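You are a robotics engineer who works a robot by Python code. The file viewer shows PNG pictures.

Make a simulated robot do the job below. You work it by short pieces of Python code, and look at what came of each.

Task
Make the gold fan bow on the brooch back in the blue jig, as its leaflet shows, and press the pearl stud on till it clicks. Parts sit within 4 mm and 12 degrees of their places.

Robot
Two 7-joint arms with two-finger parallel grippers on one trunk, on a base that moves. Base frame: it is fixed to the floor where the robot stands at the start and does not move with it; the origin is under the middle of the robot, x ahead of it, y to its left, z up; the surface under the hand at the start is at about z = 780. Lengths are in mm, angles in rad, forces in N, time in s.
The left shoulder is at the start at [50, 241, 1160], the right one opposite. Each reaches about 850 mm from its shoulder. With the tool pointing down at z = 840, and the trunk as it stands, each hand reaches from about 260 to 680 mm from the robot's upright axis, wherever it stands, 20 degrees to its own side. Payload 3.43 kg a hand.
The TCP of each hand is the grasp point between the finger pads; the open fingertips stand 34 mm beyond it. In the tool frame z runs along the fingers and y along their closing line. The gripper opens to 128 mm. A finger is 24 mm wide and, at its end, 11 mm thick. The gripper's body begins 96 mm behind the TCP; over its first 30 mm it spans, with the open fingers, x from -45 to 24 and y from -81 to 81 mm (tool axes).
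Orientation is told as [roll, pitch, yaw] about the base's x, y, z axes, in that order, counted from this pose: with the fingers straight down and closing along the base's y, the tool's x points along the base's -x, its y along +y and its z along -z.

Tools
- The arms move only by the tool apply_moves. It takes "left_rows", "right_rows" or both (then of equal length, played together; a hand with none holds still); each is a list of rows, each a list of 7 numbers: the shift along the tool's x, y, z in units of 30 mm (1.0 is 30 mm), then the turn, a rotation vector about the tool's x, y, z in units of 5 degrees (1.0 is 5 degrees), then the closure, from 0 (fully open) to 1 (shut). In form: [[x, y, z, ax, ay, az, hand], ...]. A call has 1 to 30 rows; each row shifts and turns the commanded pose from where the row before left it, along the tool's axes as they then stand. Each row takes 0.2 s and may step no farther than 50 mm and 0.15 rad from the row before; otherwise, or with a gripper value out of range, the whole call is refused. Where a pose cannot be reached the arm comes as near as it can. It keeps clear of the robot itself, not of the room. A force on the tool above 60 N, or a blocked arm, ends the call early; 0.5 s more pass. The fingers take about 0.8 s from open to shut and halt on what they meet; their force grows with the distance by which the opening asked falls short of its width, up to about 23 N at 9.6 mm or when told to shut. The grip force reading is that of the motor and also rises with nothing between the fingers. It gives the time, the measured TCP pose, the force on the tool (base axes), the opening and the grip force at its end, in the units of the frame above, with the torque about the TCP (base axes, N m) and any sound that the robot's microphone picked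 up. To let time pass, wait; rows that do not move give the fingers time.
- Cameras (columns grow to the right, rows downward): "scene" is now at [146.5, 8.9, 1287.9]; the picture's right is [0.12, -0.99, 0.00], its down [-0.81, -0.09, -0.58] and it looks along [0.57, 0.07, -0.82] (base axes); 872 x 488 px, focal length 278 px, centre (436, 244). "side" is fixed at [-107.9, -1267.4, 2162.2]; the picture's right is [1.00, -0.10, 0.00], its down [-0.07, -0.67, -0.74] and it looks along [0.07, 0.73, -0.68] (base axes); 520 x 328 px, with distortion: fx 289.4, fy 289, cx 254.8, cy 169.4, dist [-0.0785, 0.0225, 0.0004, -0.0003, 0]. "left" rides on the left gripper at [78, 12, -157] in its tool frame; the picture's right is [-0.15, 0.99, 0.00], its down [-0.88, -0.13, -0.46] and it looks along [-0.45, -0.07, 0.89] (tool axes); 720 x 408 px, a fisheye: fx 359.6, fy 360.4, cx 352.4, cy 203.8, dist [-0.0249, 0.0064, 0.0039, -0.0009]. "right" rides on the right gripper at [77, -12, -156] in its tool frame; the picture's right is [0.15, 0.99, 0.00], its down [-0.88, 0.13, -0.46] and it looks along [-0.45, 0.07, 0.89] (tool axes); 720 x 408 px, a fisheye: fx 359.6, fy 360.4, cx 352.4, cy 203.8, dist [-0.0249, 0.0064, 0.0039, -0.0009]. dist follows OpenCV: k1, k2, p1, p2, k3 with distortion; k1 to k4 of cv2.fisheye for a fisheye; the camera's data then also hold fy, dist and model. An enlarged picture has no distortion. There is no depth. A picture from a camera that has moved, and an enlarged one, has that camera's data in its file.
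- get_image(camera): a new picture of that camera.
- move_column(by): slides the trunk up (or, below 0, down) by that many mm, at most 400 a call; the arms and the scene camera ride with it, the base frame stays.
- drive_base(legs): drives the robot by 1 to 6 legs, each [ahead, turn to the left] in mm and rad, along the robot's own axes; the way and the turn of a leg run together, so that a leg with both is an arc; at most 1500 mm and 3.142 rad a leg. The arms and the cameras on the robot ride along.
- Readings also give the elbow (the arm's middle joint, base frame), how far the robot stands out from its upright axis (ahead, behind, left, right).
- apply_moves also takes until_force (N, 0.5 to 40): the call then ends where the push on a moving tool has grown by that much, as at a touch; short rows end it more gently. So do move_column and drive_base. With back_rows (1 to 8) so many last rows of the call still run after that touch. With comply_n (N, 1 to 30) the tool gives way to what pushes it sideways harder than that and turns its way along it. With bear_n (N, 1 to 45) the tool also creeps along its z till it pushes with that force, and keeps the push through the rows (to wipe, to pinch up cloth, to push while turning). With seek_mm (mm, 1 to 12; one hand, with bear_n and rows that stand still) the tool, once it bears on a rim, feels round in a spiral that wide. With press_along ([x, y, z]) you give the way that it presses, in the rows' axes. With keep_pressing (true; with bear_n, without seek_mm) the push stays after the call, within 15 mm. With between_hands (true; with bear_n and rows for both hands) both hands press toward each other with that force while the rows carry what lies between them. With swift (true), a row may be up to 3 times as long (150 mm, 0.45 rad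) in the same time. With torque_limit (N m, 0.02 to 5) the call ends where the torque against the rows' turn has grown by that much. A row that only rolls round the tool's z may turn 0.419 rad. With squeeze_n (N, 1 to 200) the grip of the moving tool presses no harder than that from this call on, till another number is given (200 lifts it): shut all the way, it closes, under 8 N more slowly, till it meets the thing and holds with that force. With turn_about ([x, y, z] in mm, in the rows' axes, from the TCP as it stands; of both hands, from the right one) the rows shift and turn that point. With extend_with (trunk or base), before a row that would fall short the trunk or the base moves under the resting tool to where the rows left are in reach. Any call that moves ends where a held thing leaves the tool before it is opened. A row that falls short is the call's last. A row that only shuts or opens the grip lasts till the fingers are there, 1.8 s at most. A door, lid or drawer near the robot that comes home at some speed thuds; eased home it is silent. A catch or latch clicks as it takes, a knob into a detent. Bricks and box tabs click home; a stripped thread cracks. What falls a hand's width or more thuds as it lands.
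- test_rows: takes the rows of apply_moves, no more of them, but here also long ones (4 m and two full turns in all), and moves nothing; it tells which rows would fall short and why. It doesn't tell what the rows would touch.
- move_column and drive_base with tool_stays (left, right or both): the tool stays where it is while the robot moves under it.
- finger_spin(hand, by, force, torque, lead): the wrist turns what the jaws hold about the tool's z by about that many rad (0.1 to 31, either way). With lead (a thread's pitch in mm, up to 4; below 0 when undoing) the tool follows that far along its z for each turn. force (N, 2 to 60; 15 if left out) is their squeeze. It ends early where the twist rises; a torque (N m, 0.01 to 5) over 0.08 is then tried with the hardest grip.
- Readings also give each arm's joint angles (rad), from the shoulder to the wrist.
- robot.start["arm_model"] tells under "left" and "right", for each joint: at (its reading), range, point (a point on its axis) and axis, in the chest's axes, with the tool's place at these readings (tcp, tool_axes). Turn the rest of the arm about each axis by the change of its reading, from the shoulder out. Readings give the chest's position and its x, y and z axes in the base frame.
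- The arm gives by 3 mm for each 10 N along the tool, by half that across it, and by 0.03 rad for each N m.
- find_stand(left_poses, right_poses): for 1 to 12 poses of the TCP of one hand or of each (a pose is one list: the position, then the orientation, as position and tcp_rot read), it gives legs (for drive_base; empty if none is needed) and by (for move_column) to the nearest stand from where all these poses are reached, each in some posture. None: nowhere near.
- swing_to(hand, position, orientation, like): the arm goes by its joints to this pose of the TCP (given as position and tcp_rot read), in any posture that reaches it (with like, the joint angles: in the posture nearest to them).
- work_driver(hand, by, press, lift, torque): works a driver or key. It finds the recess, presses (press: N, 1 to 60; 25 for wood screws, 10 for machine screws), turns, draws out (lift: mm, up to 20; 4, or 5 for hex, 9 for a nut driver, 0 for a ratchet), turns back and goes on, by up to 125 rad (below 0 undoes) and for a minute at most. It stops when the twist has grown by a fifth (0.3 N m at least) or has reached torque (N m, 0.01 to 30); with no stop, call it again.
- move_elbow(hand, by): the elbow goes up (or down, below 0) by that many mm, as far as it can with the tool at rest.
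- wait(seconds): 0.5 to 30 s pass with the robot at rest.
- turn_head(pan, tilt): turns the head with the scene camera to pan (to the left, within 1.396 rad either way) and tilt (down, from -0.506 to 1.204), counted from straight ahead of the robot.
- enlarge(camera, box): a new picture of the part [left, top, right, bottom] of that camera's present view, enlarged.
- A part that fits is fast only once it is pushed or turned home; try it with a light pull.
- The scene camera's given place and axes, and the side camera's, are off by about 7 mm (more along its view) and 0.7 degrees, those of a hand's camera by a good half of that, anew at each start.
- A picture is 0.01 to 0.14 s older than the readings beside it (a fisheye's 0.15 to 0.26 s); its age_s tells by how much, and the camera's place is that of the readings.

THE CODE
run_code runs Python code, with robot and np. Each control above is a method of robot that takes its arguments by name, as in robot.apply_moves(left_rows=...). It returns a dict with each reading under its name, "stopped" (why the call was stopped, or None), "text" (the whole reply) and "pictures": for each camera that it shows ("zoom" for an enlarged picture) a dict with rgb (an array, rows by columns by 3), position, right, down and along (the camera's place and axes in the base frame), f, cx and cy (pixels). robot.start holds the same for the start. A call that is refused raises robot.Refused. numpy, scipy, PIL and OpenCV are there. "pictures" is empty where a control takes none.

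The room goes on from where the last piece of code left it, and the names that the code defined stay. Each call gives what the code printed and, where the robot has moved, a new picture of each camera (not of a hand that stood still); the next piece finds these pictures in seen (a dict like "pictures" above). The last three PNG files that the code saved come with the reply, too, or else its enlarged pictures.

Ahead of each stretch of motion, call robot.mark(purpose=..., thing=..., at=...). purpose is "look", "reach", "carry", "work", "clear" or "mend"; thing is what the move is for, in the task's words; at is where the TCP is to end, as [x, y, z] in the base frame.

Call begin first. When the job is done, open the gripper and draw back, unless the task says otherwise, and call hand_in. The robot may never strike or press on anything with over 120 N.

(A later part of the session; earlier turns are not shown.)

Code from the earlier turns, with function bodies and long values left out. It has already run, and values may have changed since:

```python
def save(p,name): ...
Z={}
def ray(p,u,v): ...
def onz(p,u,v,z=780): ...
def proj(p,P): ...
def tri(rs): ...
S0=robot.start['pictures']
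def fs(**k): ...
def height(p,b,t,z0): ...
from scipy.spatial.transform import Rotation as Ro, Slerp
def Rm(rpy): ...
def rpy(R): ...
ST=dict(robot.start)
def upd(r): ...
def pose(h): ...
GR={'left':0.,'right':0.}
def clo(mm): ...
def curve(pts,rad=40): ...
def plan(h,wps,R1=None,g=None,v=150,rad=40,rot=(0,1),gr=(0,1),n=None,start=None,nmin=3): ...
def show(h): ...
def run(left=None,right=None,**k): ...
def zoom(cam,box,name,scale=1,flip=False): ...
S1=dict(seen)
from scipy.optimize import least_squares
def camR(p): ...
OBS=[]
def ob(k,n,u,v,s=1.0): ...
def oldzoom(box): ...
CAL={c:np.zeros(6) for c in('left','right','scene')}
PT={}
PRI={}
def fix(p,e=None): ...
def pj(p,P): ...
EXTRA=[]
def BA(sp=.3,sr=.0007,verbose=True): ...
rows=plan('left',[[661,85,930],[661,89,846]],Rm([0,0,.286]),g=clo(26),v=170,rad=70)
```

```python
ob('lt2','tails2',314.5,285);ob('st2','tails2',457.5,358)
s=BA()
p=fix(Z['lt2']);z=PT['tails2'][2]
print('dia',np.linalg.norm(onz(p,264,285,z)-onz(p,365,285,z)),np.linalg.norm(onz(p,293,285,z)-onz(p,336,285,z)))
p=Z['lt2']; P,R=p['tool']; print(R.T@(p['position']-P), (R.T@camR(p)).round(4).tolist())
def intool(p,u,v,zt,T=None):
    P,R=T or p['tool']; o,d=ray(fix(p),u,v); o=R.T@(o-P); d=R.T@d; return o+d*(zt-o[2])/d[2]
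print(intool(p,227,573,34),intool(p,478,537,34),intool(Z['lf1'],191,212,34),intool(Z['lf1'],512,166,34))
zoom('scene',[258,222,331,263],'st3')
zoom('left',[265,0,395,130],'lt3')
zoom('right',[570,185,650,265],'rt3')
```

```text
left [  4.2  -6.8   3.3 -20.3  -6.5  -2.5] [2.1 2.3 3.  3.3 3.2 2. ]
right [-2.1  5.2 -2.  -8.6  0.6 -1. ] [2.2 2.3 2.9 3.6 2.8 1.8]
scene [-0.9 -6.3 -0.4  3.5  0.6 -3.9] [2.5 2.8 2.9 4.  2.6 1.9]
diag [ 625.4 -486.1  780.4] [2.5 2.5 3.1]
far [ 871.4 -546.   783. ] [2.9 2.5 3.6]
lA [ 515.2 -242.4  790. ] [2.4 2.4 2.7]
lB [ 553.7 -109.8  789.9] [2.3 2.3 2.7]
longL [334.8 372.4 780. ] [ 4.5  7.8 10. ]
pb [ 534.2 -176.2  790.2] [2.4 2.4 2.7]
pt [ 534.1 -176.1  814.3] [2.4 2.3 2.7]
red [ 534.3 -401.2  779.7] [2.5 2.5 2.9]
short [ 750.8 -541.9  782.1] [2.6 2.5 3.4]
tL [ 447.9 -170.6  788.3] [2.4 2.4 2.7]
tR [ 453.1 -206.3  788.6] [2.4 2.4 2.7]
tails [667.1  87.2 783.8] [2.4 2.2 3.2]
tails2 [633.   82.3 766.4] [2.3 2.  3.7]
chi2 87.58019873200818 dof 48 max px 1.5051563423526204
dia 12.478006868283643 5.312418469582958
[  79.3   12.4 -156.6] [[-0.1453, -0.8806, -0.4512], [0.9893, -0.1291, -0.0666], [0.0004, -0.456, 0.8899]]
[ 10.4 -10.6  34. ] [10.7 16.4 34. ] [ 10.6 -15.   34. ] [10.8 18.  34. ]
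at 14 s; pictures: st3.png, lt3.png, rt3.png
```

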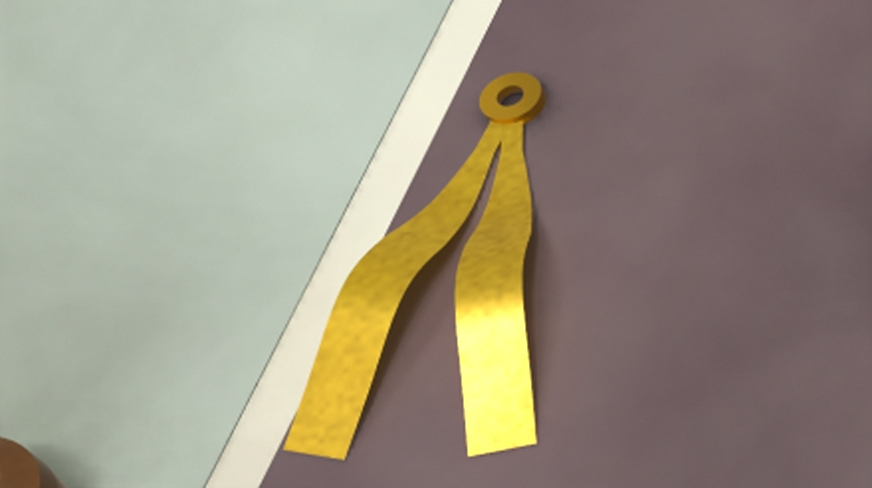

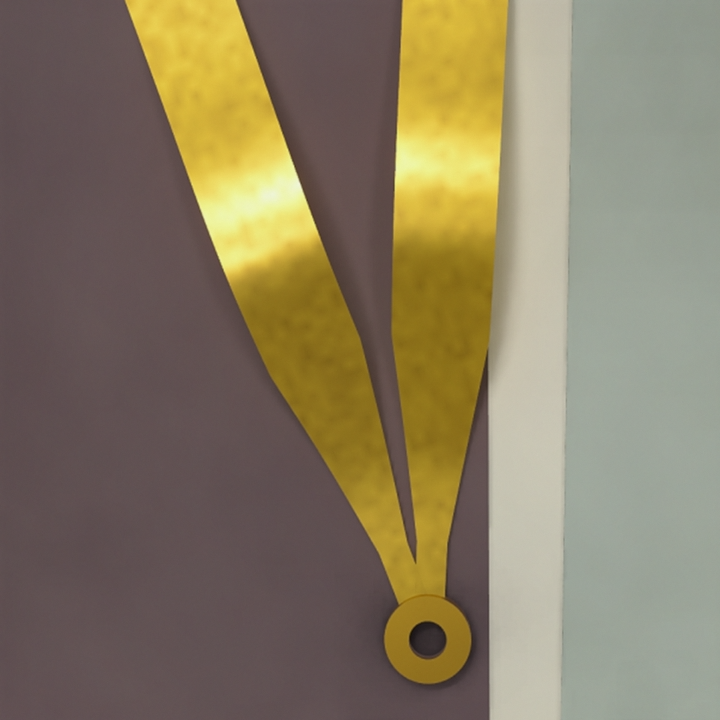

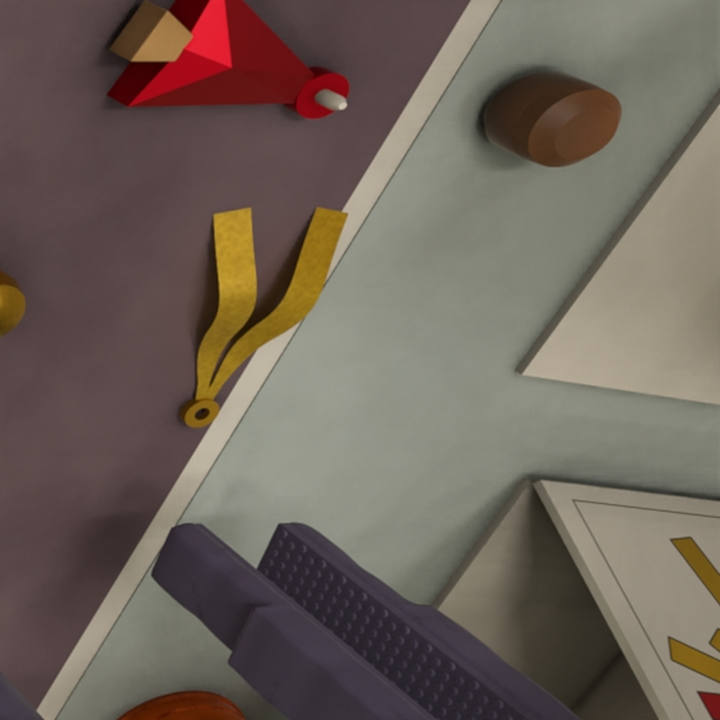

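```python
for k,u,v in [('lt1',362.5,530),('st1',510,100),('o2',378,120),('lt2',314.5,285),('lt3',427.5,639),('st2',457.5,358),('st3',510.5,95.5),('rt3',202,413.5)]:
    p=Z[k]; print(k,onz(p,u,v,783),p['position'],np.round(p['along'],4).tolist(),np.round(p['right'],4).tolist(),p['f'],p['cx'],p['cy'])
print(ST['robot x, y, heading'],ST['chest axes'],ST['right_position'],ST['right_tcp_rot'])
ob('st3','tails2',510.5,95.5);ob('rt3','tails2',202,413.5)
s=BA(1,.003)
```

```text
lt1 [661.6  86.7 783. ] [ 578.    25.5 1277.3] [0.4524, 0.0545, -0.8902] [-0.1217, 0.9926, -0.0011] 1778.8 173.5 1064.8
st1 [660.4  81.5 783. ] [ 306.2 -335.6 1287.9] [0.5587, 0.1434, -0.8168] [0.2485, -0.9686, -0.0001] 3314.3 2072.6 464.2
o2 [656.6  84.5 783. ] [ 146.5    8.9 1287.9] [0.573, 0.0665, -0.8169] [0.1153, -0.9933, 0.0] 3314.353170731707 453.8536585365854 726.0487804878048
lt2 [631.2  79.4 783. ] [ 581.9   80.1 1002.5] [0.4506, 0.0603, -0.8907] [-0.1377, 0.9904, -0.0027] 1856.6 373.1 765.5
lt3 [631.3  79.4 783. ] [ 581.9   80.1 1002.5] [0.4506, 0.0603, -0.8907] [-0.1377, 0.9904, -0.0027] 1605.1 478.2 1054.1
st2 [611.9  63.9 783. ] [ 306.2 -335.4 1287.3] [0.5587, 0.1434, -0.8169] [0.2487, -0.9686, 0.0] 1811.8 1337.2 449.0
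st3 [611.9  64.  783. ] [ 306.2 -335.4 1287.3] [0.5587, 0.1434, -0.8169] [0.2487, -0.9686, 0.0] 3314.3 2120.2 261.9
rt3 [626.3  67.6 783. ] [ 445.4 -489.4 1276.1] [0.4396, 0.1289, -0.8889] [-0.2793, 0.9603, 0.0011] 1675.2 -1172.2 224.4
[160.6, -362.5, 0.138] [[0.9908, 0.1354, 0.0], [-0.1354, 0.9908, 0.0], [0.0, 0.0, 1.0]] [519.7, -467.8, 1119.6] [0.0, 0.002, 0.137]
left [ 0.3 -2.7  2.7 -3.1  1.7  1.8] [2.4 2.4 3.3 4.  3.7 3.4]
right [-1.3  1.7 -1.8 -1.5 -0.4  0.4] [2.4 2.4 3.1 3.9 3.3 3.1]
scene [-2.9 -3.3 -1.4  1.   2.4 -0.8] [2.7 3.  3.2 4.6 3.4 3.6]
diag [ 620.2 -487.3  775.7] [3.  3.  4.1]
far [ 867.  -548.   777.2] [4.1 3.4 4.7]
lA [ 510.2 -242.3  785.8] [2.7 2.6 3.4]
lB [ 548.9 -109.6  785.9] [2.6 2.5 3.4]
longL [329.  372.2 780. ] [ 4.9  8.  10. ]
pb [ 529.2 -176.1  786.2] [2.7 2.6 3.4]
pt [ 529.2 -175.9  810.3] [2.6 2.5 3.4]
red [ 528.8 -401.8  775.5] [2.8 2.8 3.7]
short [ 746.  -543.6  776.8] [3.5 3.2 4.4]
tL [ 442.6 -170.4  785.3] [2.7 2.6 3.3]
tR [ 447.8 -206.1  785.3] [2.7 2.6 3.4]
tails [663.9  88.3 777.9] [2.9 2.5 4. ]
tails2 [631.7  80.6 769.5] [2.8 2.6 5.1]
chi2 27.339972936813634 dof 52 max px 0.8656779419409872
at 14 s; pictures: none, as the robot has not moved
```

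```python
L=robot.get_image(camera='left')['pictures']['left']; save(L,'a.png')
Sc=robot.get_image(camera='scene')['pictures']['scene']; save(Sc,'b.png')
print('stand corner',onz(S1['left'],460,57,782),onz(L,505,65,782),onz(Z['st2'],152,360,782),onz(Z['rt3'],518,371,782),onz(S0['scene'],388,212,782))
print('gold leaflet corner',onz(S1['left'],481,87,782),onz(L,541,129,782),onz(Z['st2'],127,262,782),onz(Z['rt3'],531,481,782))
print('blue pin',onz(S1['left'],302,101,795),onz(L,175,166,795),onz(Z['st2'],789,259,795))
print('eyelet',onz(S1['left'],387,101,783),onz(L,341,112,783),onz(Sc,301,230,783))
print(L['position'],L['along'],L['age_s'])
zoom('left',[440,20,580,160],'lc1')
```

```text
stand corner [585.  176.1 782. ] [581.5 177.9 782. ] [584.9 168.9 782. ] [580.9 163.1 782. ] [582.1 176.4 782. ]
gold leaflet corner [621.3 215.6 782. ] [617.6 216.7 782. ] [622.6 205.9 782. ] [618.5 201.5 782. ]
blue pin [676.1 -32.  795. ] [675.2 -28.4 795. ] [674.8 -37.5 795. ]
eyelet [664.7  83.9 783. ] [630.8  79.2 783. ] [612.1  63.4 783. ]
[ 581.9   80.1 1002.5] [ 0.5  0.1 -0.9] 0.225
at 14 s; pictures: a.png, b.png, lc1.png
```

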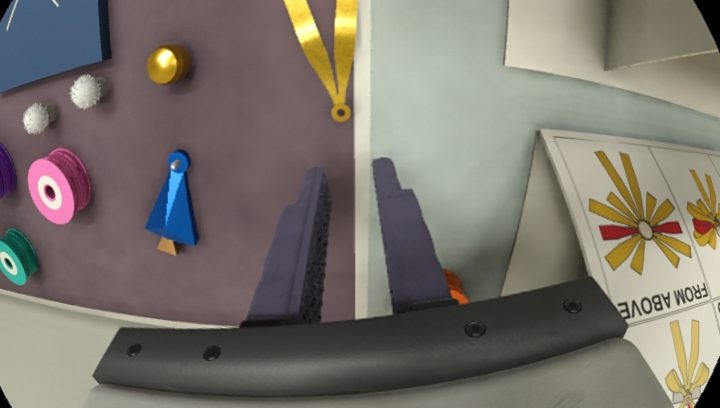

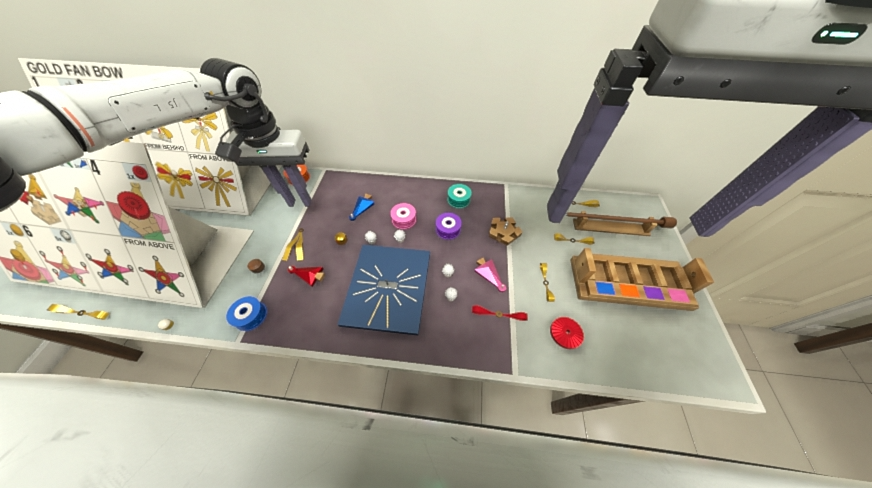

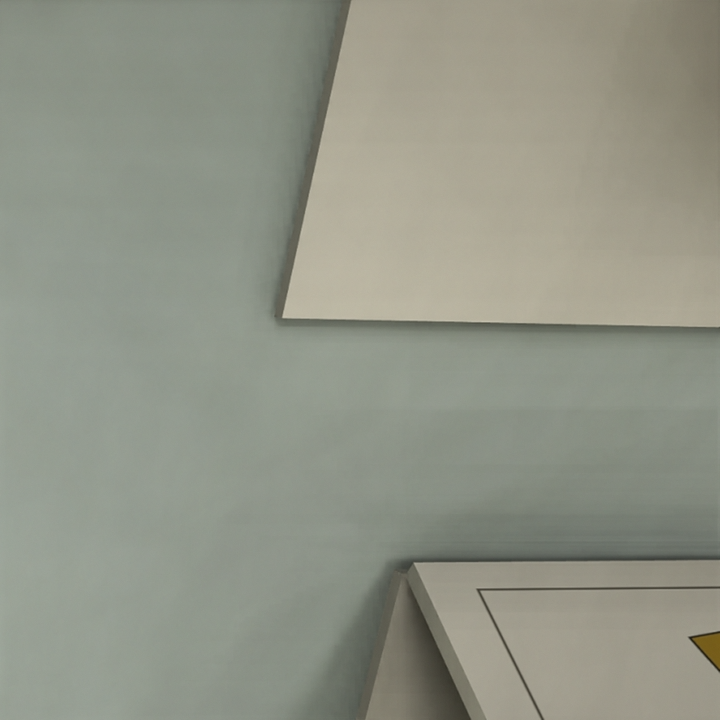

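```python
print([(k,Z[k]['age_s']) for k in ('lt2','lt3','st2','st3','rt3')])
r=upd(robot.wait(seconds=0.5)); show('left')
zoom('scene',[250,215,345,285],'st4')
zoom('left',[265,0,395,130],'lt4')
zoom('right',[570,185,650,265],'rt4')
print(Z['lt4']['position'],Z['st4']['position'],Z['rt4']['position'])
```

```text
[('lt2', 0.225), ('lt3', 0.225), ('st2', 0.02), ('st3', 0.02), ('rt3', 0.197)]
left t 14.6 pos [661.3, 90.0, 845.9] rot [-0.002, 0.002, 0.286] F [0.4, 0.7, 0.9] T [0.01, 0.01, 0.02] open 25.7 0.1 q [1.531, 0.836, -1.772, 1.166, -1.503, 1.349, -2.667] elb [372.0, 126.0, 1149.5] chest [162.9, -362.7, 1159.9] stop None
[ 581.8   80.1 1002.4] [ 306.2 -335.4 1287.3] [ 445.4 -489.4 1276.1]
at 15 s; pictures: scene, side, st4.png, lt4.png, rt4.png
```

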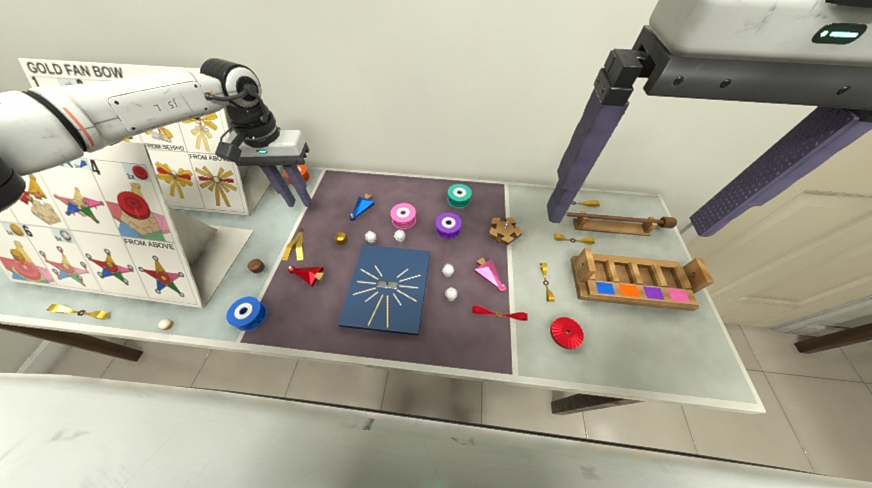

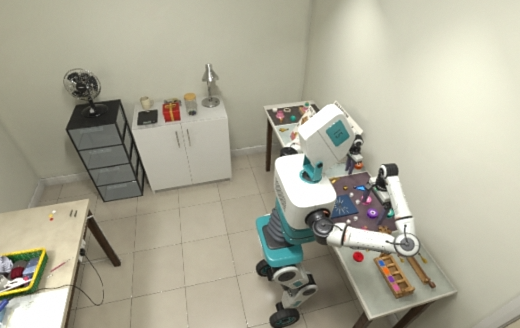

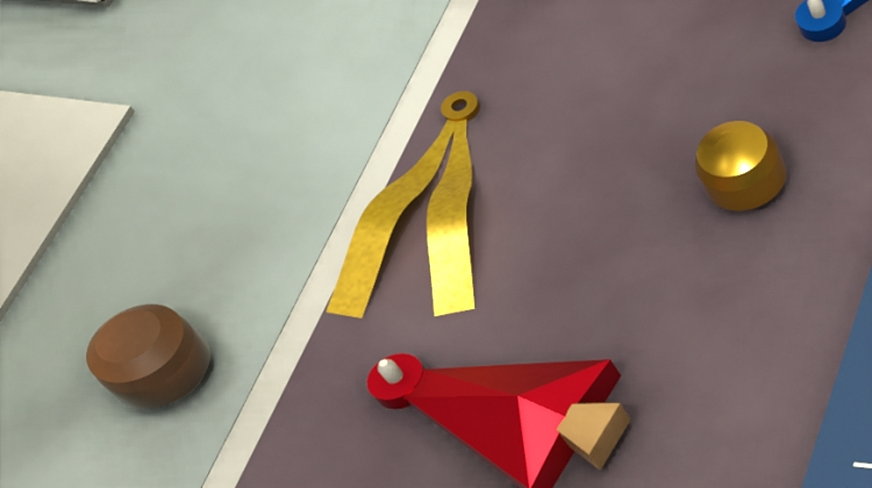

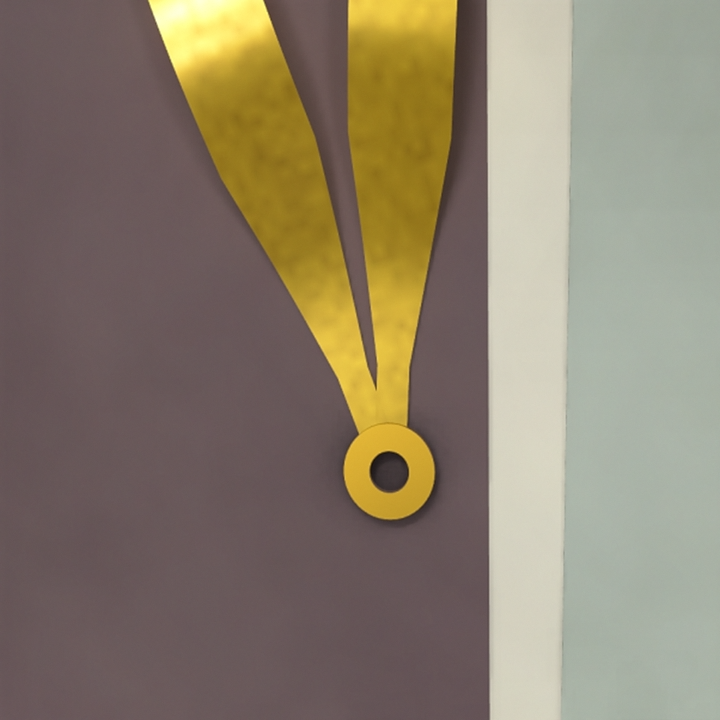

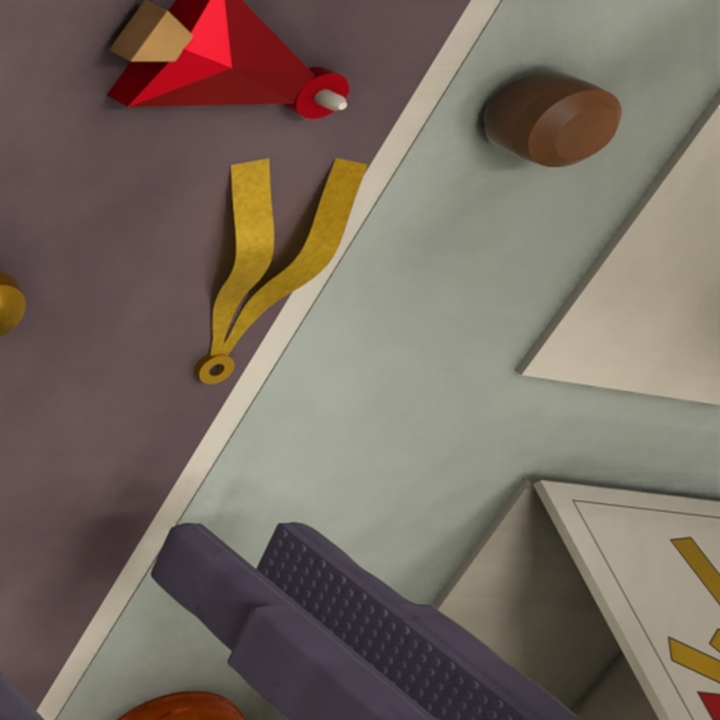

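```python
OBS[:]=[o for o in OBS if o[1]!='tails2']
ob('st4','tails2',459.5,104);ob('lt4','tails2',389,471);ob('rt4','tails2',217,369.5)
ob('lc1','sc',282,318);ob('st4','sc',131,106,1.5);ob('rt4','sc',522,373,1.5)
ob('lc1','gc',413,562);ob('st2','gc',123,261,1.5);ob('rt4','gc',540,481,1.5)
def mount(h):
    s=1 if h=='left' else -1
    M=np.array([[-.1465*s,.9892,0],[-.880,-.1303*s,-.4566],[-.4517,-.0669*s,.8897]]).T
    U,_,V=np.linalg.svd(M); return np.array([77.6,11.6*s,-156.5]),U@V
def toolof(p):
    m,M=mount(p['cam']); R=camR(p)@M.T; U,_,V=np.linalg.svd(R); R=U@V
    return np.array(p['position'])-R@m,R
for k in ('lj0','lt1','lt4','rj1'): P,R=toolof(Z[k]); print(k,P,rpy(R).round(4).tolist())
FO=[] # picture, picture that gives the tool pose, side, opening, u, v, sigma
FO+=[(Z['lf1'],Z['lf1'],-1,31.7,191,212,3),(Z['lf1'],Z['lf1'],1,31.7,512,166,3),(Z['lt2'],Z['lt2'],-1,25.7,227,573,4),(Z['lt2'],Z['lt2'],1,25.7,478,537,4),
     (Z['st2'],Z['lt4'],1,25.7,409,208,2),(Z['rt4'],Z['lt4'],1,25.7,297,523,2)]
def fing(E,P):
    r=[]
    for p,t,sd,op,u,v,s in FO:
        T,R=toolof(t); f=P['~f']; q=T+R@np.array([f[0],sd*(op/2+f[1]),f[2]])
        r.append((pj(fix(p,E[p['cam']]),q)-[u,v])/s)
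    r.append((P['~f']-[9.5,.8,33.5])/[1.5,.5,.6])
    return np.concatenate(r)
PT['~f']=np.array([9.5,.8,33.5]); OBS.append((Z['rj1'],'~f',0,0,1e9)); EXTRA[:]=[fing]
s=BA()
def intool(p,u,v,zt):
    P,R=toolof(p); o,d=ray(fix(p),u,v); o=R.T@(o-P); d=R.T@d; return o+d*(zt-o[2])/d[2]
p=fix(Z['lt4']);z=PT['tails2'][2]
print('dia',np.linalg.norm(onz(p,343.5,471,z)-onz(p,435,471,z)))
for k,a,b in [('st4',(345,315),(454,312.5)),('rt4',(250,161.5),(351,161))]:
    p=fix(Z[k]); d=PT['tails2']-(onz(p,*a,z-2)+onz(p,*b,z-2))/2; print(np.arctan2(d[1],d[0]))
```

```text
lj0 [ 544.6  330.1 1120.3] [-0.0019, 0.0045, 0.1335]
lt1 [ 655.7   34.8 1120.7] [-0.0009, 0.0013, 0.2691]
lt4 [659.2  90.3 845.7] [-0.0024, 0.0031, 0.2852]
rj1 [ 520.9 -467.4 1119.8] [0.0013, -0.0014, 0.1356]
left [-0.  -1.5  3.2  4.   4.1  4.9] [0.6 1.2 1.5 2.6 2.6 1.8]
right [-1.   0.3 -3.  -1.7  3.3 -0.3] [1.5 1.9 2.2 3.  2.2 1.5]
scene [-3.1  0.4 -3.7 -1.2 -3.3 -3.7] [1.7 2.3 2.2 3.3 2.1 1.6]
diag [ 618.7 -486.3  773.3] [1.8 1.5 2.4]
far [ 866.8 -546.5  774.5] [2.4 1.7 2.8]
gc [617.2 215.3 781. ] [1.3 1.4 1.7]
lA [ 507.3 -240.8  784.4] [1.5 1.4 1.8]
lB [ 545.6 -107.7  784.9] [1.5 1.2 1.5]
longL [324.1 373.9 780. ] [ 3.9  7.2 10. ]
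pb [ 526.2 -174.4  785.1] [1.5 1.3 1.6]
pt [ 526.2 -174.3  809.3] [1.5 1.3 1.7]
red [ 526.6 -400.7  773.6] [1.7 1.5 2.2]
sc [581.7 179.4 777.7] [1.3 1.  1.4]
short [ 745.2 -542.5  774.1] [2.  1.7 2.6]
tL [ 439.4 -169.   784.3] [1.5 1.3 1.7]
tR [ 444.7 -204.7  784.2] [1.6 1.4 1.7]
tails [659.4  90.2 778.9] [1.5 1.1 1.5]
tails2 [609.9  72.7 778.7] [1.3 0.5 1.1]
~f [ 8.9  0.7 33.5] [1.2 0.2 0.6]
chi2 45.236832835205426 dof 70 max px 1.1632495691993086
dia 11.874067558666573
0.2913517872696915
0.3203316020572777
at 15 s; pictures: none, as the robot has not moved
```

```python
def level(E,P):
    z=np.array([P[n][2] for n in ('tails','tails2','red','diag','short','far','longL')]); j=np.array([P[n][2] for n in ('lA','lB','tL','tR')])
    return np.r_[(z-z.mean())/.6,(j-j.mean())/.1]
EXTRA[:]=[fing,level]; s=BA()
def cp(h):
    p=robot.get_image(camera=h)['pictures'][h]; p['cam']=h; return toolof(p)
def go(h,wps,R1=None,test=False,kw={},**k):
    rows=plan(h,wps,R1,start=cp(h),**k)
    if test:
        t=robot.test_rows(**{h+'_rows':rows})['text']; print(len(rows),t)
        if 'every row' not in t: raise Exception('short')
    r=run(**{h:rows},**kw); P,R=cp(h); print(' cam pose',P,rpy(R).round(4).tolist()); return r
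e=PT['tails2']; yaw=.30
tg=np.array([e[0]+np.cos(yaw),e[1]+np.sin(yaw),e[2]+34+3])
robot.mark(purpose='reach',thing='gold ribbon tails',at=tg.tolist())
go('left',[tg+[0,0,22],tg],Rm([0,0,yaw]),v=70,rad=20)
zoom('left',[305,125,395,215],'lt5')
zoom('scene',[265,205,338,246],'st5')
```

```text
left [ 0.7 -1.3  2.6  4.8  0.4  4. ] [0.4 1.2 1.5 2.3 1.7 1.6]
right [-0.2  1.2 -5.9 -0.1  0.  -0.8] [1.4 1.8 1.7 2.7 1.7 1.4]
scene [-4.5 -2.3 -6.3 -5.2  0.3 -5.5] [1.3 1.8 1.8 2.4 1.3 1.4]
diag [ 616.8 -487.3  778.1] [1.6 1.4 1.2]
far [ 864.7 -547.8  778.4] [1.9 1.5 1.2]
gc [617.3 216.  779.9] [1.3 1.3 1.6]
lA [ 506.3 -242.1  787.1] [1.5 1.1 1.1]
lB [ 544.7 -109.   787.1] [1.4 1.  1.1]
longL [324.  375.  778.4] [1.6 1.2 1.3]
pb [ 525.2 -175.7  787.6] [1.4 1.  1.2]
pt [ 525.2 -175.5  811.9] [1.4 1.  1.2]
red [ 525.1 -401.9  778. ] [1.6 1.2 1.2]
sc [581.5 179.8 776.9] [1.3 0.9 1.3]
short [ 743.2 -543.6  778.4] [1.7 1.5 1.2]
tL [ 438.5 -170.2  787.1] [1.5 1.1 1.1]
tR [ 443.7 -205.9  787.1] [1.5 1.1 1.1]
tails [659.2  89.3 778.8] [1.4 0.8 1.2]
tails2 [609.7  72.6 778.5] [1.3 0.5 1.1]
~f [ 8.9  0.7 33.6] [1.2 0.2 0.6]
chi2 54.179089182531825 dof 81 max px 1.2270388892446438
left t 15.9 pos [612.1, 72.8, 815.5] rot [0.006, -0.004, 0.3] F [-0.2, 0.2, 0.1] T [0.01, -0.01, 0.01] open 25.7 0.2 q [1.491, 0.97, -1.798, 1.445, -1.587, 1.271, -2.492] elb [333.8, 148.4, 1142.9] chest [162.9, -362.6, 1159.9] stop None
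{"left joints allow a turn about the tool's z of": [0.524, -5.411]}
 cam pose [612.2  72.5 815.3] [0.0021, -0.0027, 0.2999]
at 16 s; pictures: scene, left, side, lt5.png, st5.png
```

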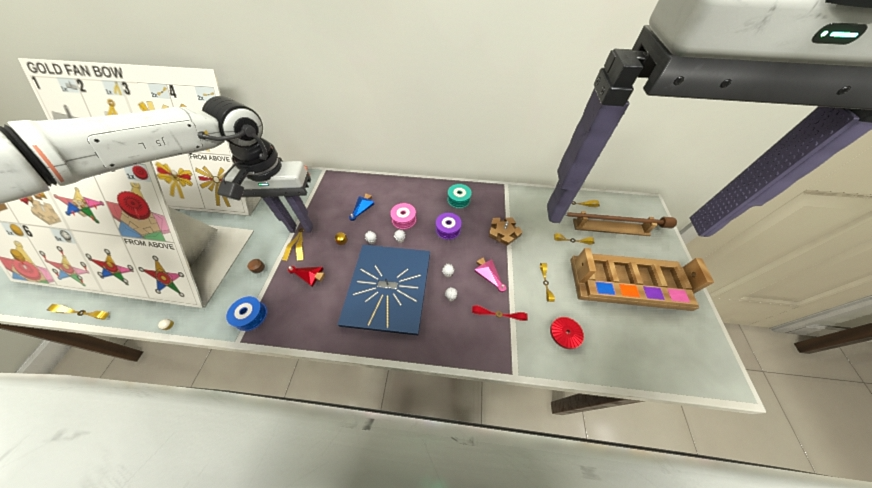

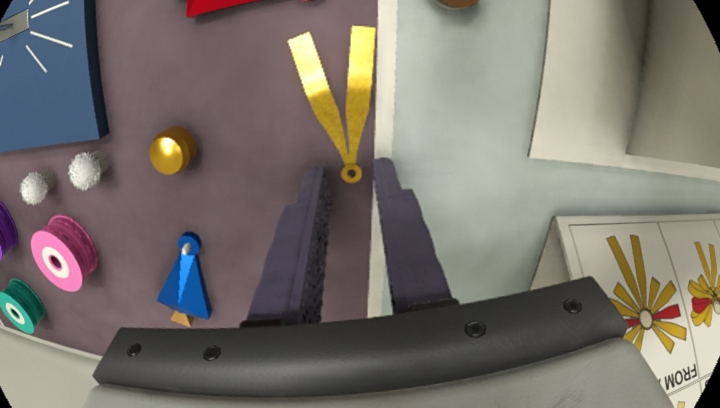

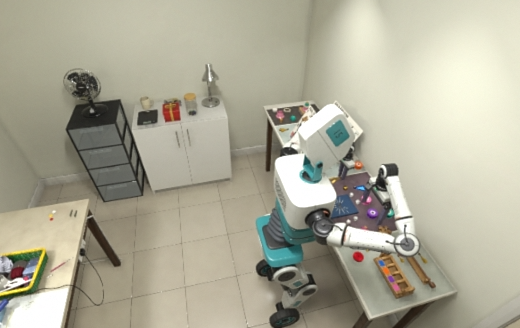

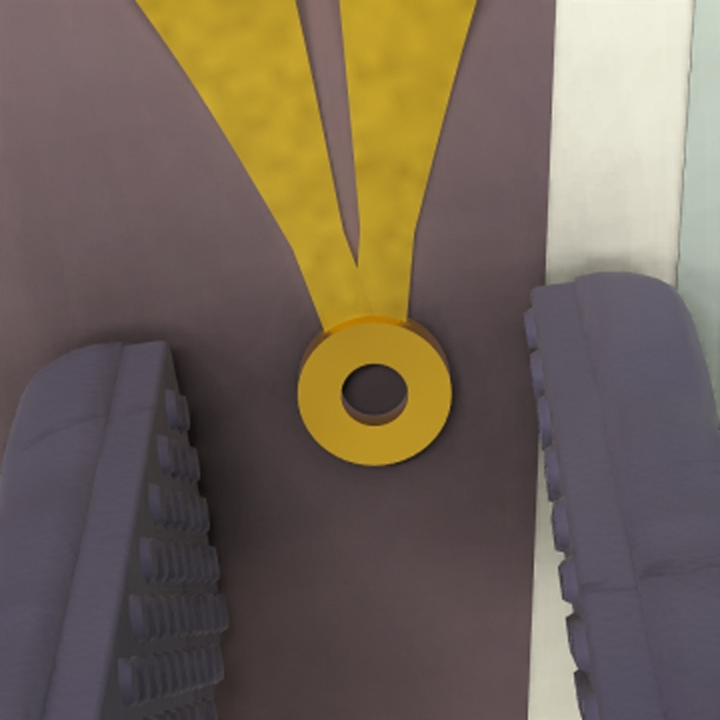

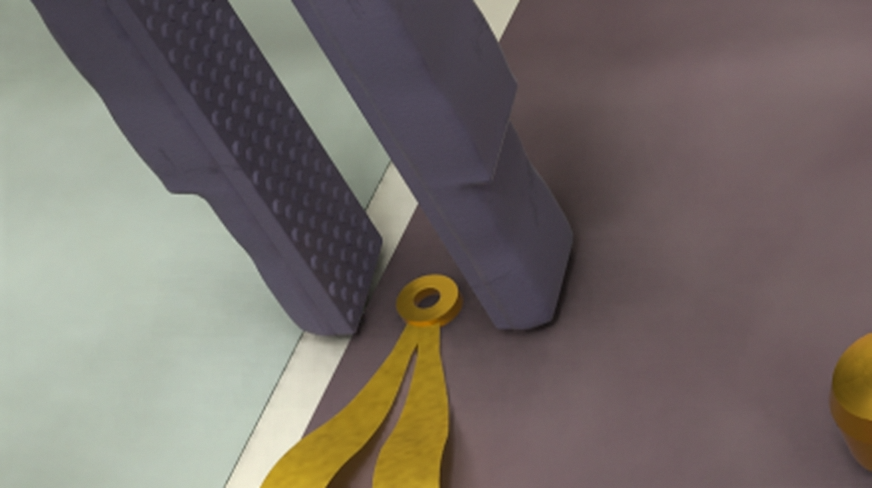

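```python
ob('lt5','tails2',375,394.5);ob('st5','tails2',427,297.5)
FO+=[(Z['lt5'],Z['lt5'],-1,25.7,164,341,4),(Z['lt5'],Z['lt5'],1,25.7,531,289,4),(Z['st5'],Z['lt5'],1,25.7,354,333,2.5)]
s=BA(verbose=False)
P,R=cp('left'); et=R.T@(PT['tails2']-P); print('eyelet in tool',et,PT['tails2'],PT['~f'])
g=GR['left']
rows=[[ (et[0]-1)/60,et[1]/60,1.2/30,0,0,0,g]]*2+[[0,0,.6/30,0,0,0,g]]*12+[[0,0,-.9/30,0,0,0,g]]
robot.mark(purpose='reach',thing='gold ribbon tails',at=[611,73,810])
r=run(left=[[float(x) for x in a] for a in rows],until_force=2.5,back_rows=1); print(r['text'][:400]); print(cp('left')[0])
zoom('left',[305,125,395,215],'lt6')
zoom('scene',[265,205,338,246],'st6')
```

```text
chi2 81.8233447166044 dof 91 max px 1.4915006569428897
eyelet in tool [ 2.   0.9 35.3] [610.1  72.9 780. ] [ 8.9  0.8 33.6]
left t 17.6 pos [611.7, 72.4, 815.8] rot [0.004, -0.004, 0.3] F [0.1, 0.4, 0.0] T [0.0, -0.03, 0.01] open 25.7 0.0 q [1.489, 0.972, -1.798, 1.445, -1.587, 1.271, -2.496] elb [333.0, 149.5, 1139.9] chest [162.9, -362.7, 1159.9] stop None
{"left joints allow a turn about the tool's z of": [0.524, -5.411], 'a touch in row 3; it went on from row 15': ''}
t: 17.6
left_position: [611.7, 72.4, 815.8]
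left_tcp_rot: [0.004, -0.004, 0.3]
left_ft_force: [0.1, 0.4, 0.0]
left_torque: [0.0, -0.03, 0.01]
left_opening: 25.7
left_grip_force: 0.0
left_joint angles: [1.489, 0.972, -1.798, 1.445, -1.587, 1.271, -2.496]
left_elbow: [333.0, 149.5, 1139.9]
right_position: [519.7, -467.8, 1119.6]
right_tcp_rot: [0.0, 0.002, 0.137]
right_ft_force: [0.1, -0.5, -0.3]
ri
[611.2  72.5 815.2]
at 18 s; pictures: scene, side, lt6.png, st6.png
```

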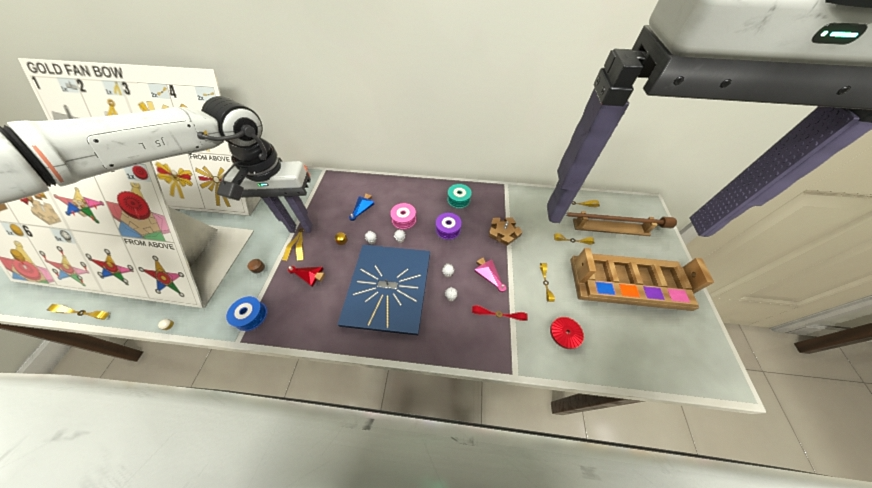

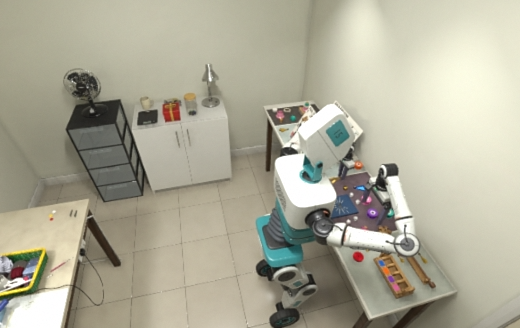

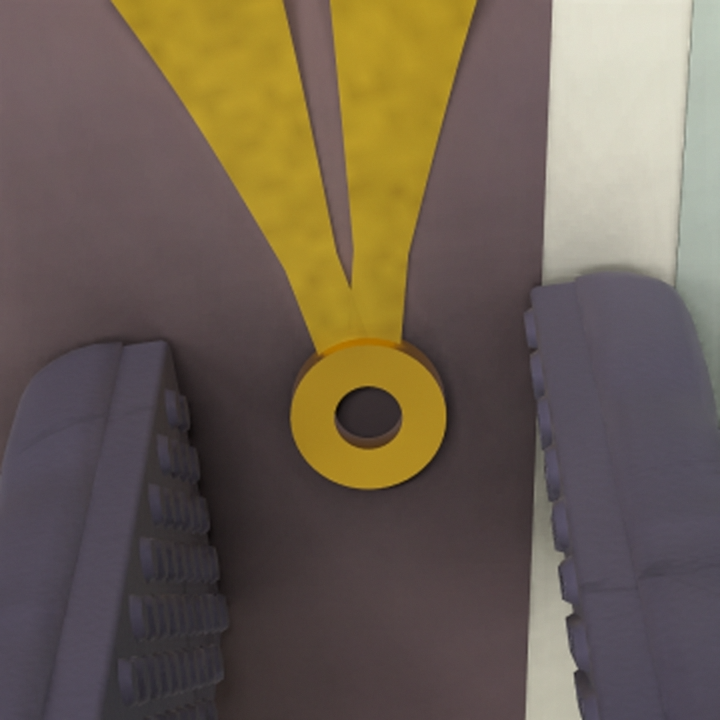

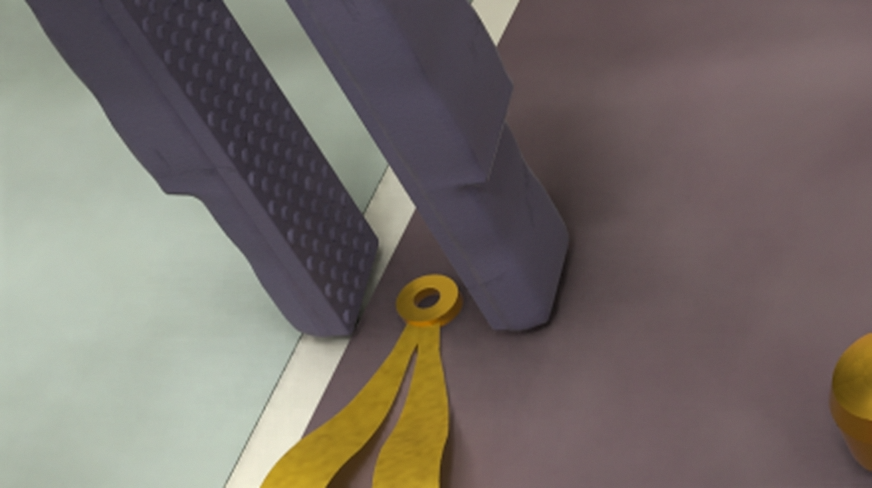

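```python
r=run(left=[[0,.3/30,.5/30,0,0,0,GR['left']],[0,0,0,0,0,0,1.]],squeeze_n=6); print(cp('left')[0])
zoom('left',[305,125,395,215],'lt7')
zoom('scene',[265,205,338,246],'st7')
```

```text
left t 19.5 pos [611.1, 72.6, 814.7] rot [0.004, -0.004, 0.3] F [-0.3, -0.3, 0.4] T [0.01, 0.02, 0.01] open 11.1 10.4 q [1.487, 0.97, -1.798, 1.443, -1.587, 1.269, -2.496] elb [333.0, 149.5, 1139.9] chest [162.9, -362.7, 1159.9] stop None
{"left joints allow a turn about the tool's z of": [0.524, -5.411]}
[611.2  70.7 812.1]
at 20 s; pictures: scene, left, side, lt7.png, st7.png
```

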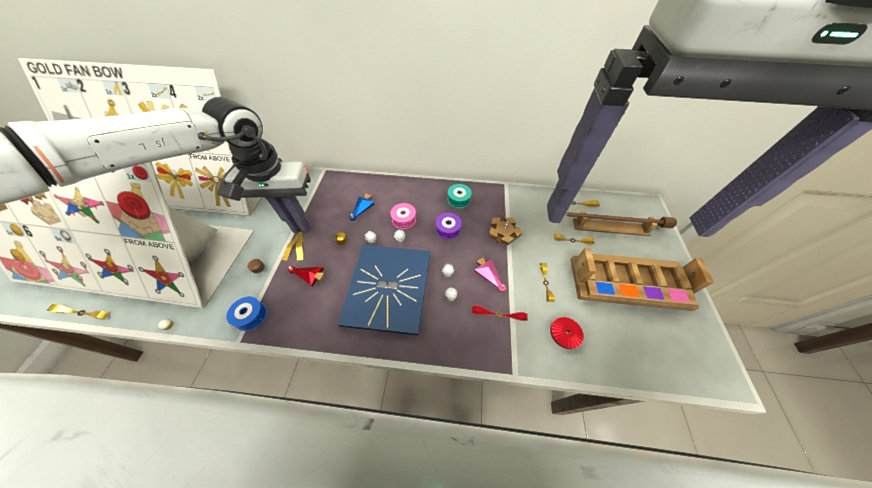

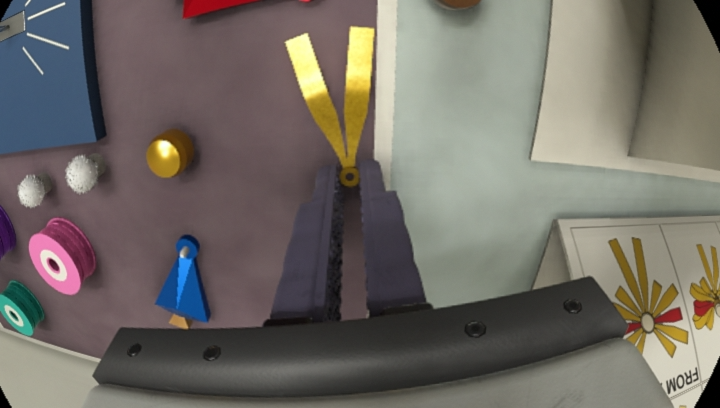

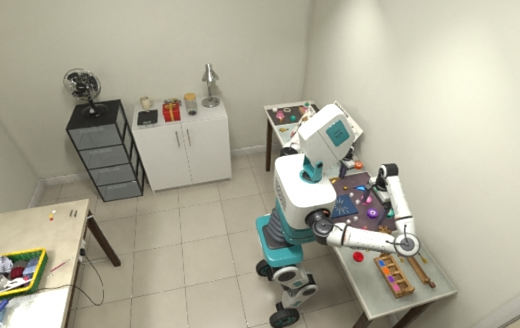

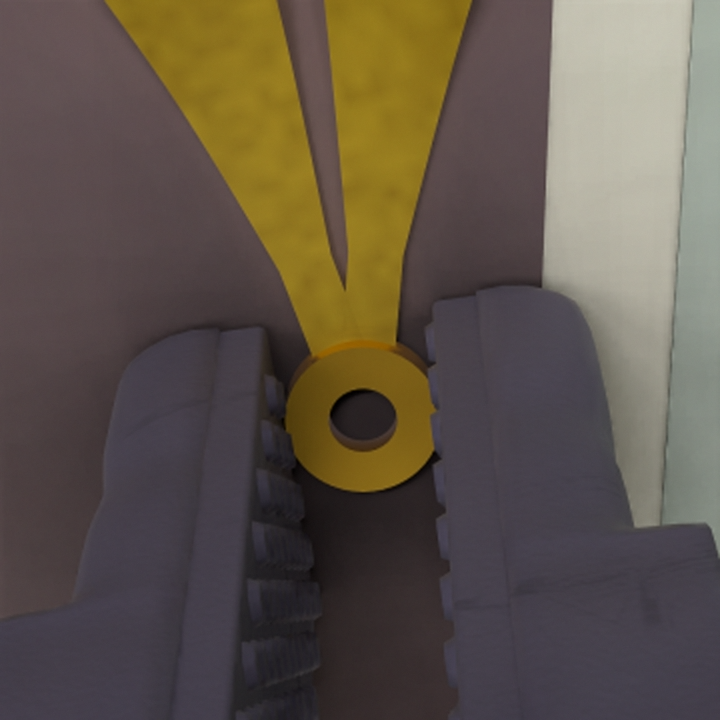

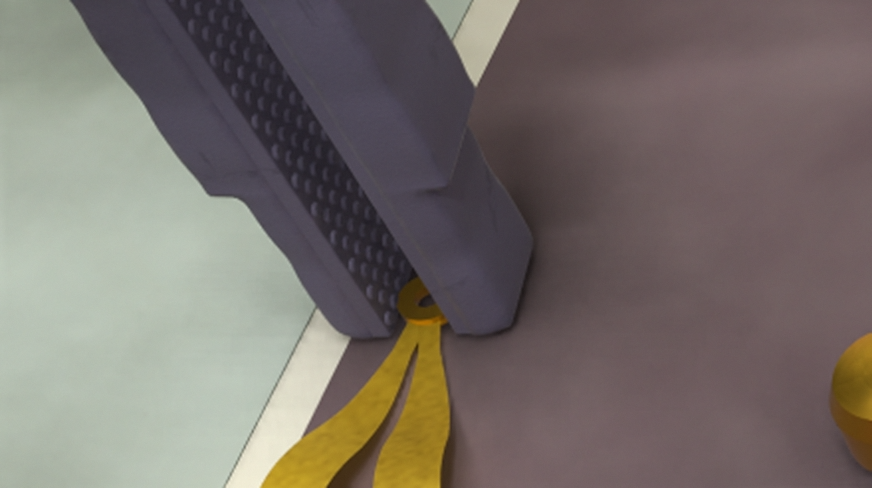

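```python
PRI['tails2']=(782.8,.4)
FO[:]=[f if f[0] is f[1] else f[:6]+(f[0]['f']/700*1.3,) for f in FO]
FO+=[(Z['lt7'],Z['lt7'],-1,11.1,262,327,4),(Z['lt7'],Z['lt7'],1,11.1,433,302,4)]
ob('lt7','tails2',363,419.5)
_BA=BA
def BA(verbose=True): return _BA(1.,.002,verbose)
s=BA()
_cp=cp
def cp(h):
    P,R=_cp(h); P2,R2=pose(h); return (P+P2)/2, Ro.from_matrix([R,R2]).mean().as_matrix()
L=dict(seen['left']);L['cam']='left'
e=intool(Z['lt7'],363,419.5,31.8); a=intool(L,296,36.5,34); b=intool(L,362.5,27,34); d=(a+b)/2-e
print('eyelet',e,'axis',np.degrees(np.arctan2(d[1],d[0])),'dia',np.linalg.norm(intool(Z['lt6'],290.5,417,32.3)-intool(Z['lt6'],446,417,32.3)))
```

```text
left [ 0.8 -1.6  0.5  2.6  0.4  2. ] [0.6 1.3 1.5 3.2 2.6 2.6]
right [ 0.6  1.9 -6.6 -0.3 -0.9 -0.4] [1.9 2.  2.2 3.  2.1 2.4]
scene [-4.6 -4.2 -7.5 -5.4 -0.4 -5.3] [1.7 2.  2.2 2.9 2.  2.5]
diag [ 616.1 -485.8  782. ] [2.1 2.1 0.8]
far [ 862.9 -546.   782.2] [2.8 2.4 0.9]
gc [616.2 212.8 785.3] [1.5 1.6 1.4]
lA [ 506.2 -241.6  790.8] [1.7 1.5 0.9]
lB [ 544.5 -109.   790.8] [1.6 1.3 0.9]
longL [324.4 373.9 782.2] [1.9 1.7 0.9]
pb [ 525.1 -175.4  791.2] [1.7 1.4 0.9]
pt [ 525.1 -175.2  815.4] [1.7 1.4 1. ]
red [ 524.8 -400.8  781.9] [1.9 1.8 0.8]
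sc [581.1 177.4 781.9] [1.4 1.2 1. ]
short [ 741.9 -541.8  782.3] [2.4 2.3 0.9]
tL [ 438.7 -169.9  790.8] [1.7 1.4 0.9]
tR [ 443.9 -205.5  790.8] [1.7 1.5 0.9]
tails [659.   89.1 782.2] [1.6 1.1 0.9]
tails2 [609.2  71.8 782.6] [1.4 0.7 0.4]
~f [ 9.   0.9 33.2] [1.3 0.1 0.6]
chi2 36.81073586712597 dof 98 max px 0.8958899142595934
eyelet [ 1.1 -0.  31.8] axis 0.9136708595097327 dia 11.741731412637701
at 20 s; pictures: none, as the robot has not moved
```

```python
R1=Rm([0,0,.162]); tg=PT['pt']+[0,0,6]-R1@np.array([1.1,0,34.4])
robot.mark(purpose='carry',thing='gold ribbon tails',at=tg.tolist())
P,_=cp('left')
go('left',[[P[0],P[1],880],[tg[0],tg[1],885],tg],R1,v=140,rad=[45,22],rot=(.15,.9),test=True)
zoom('left',[305,125,395,215],'a1')
zoom('left',[230,55,470,295],'a2')
zoom('scene',[350,258,423,299],'a3')
```

```text
12 every row is in reach
left t 22.3 pos [526.8, -176.0, 854.6] rot [-0.002, 0.0, 0.168] F [0.0, -0.3, -0.5] T [-0.03, -0.01, 0.02] open 11.1 10.6 q [1.538, 0.682, -1.766, 2.018, -1.688, 1.386, -1.761] elb [407.4, 93.3, 1149.3] chest [162.4, -364.7, 1159.1] stop None
{"left joints allow a turn about the tool's z of": [1.222, -4.712]}
 cam pose [ 526.4 -175.8  854.8] [-0.0014, 0.0004, 0.1677]
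at 22 s; pictures: scene, left, side, a1.png, a2.png, a3.png
```

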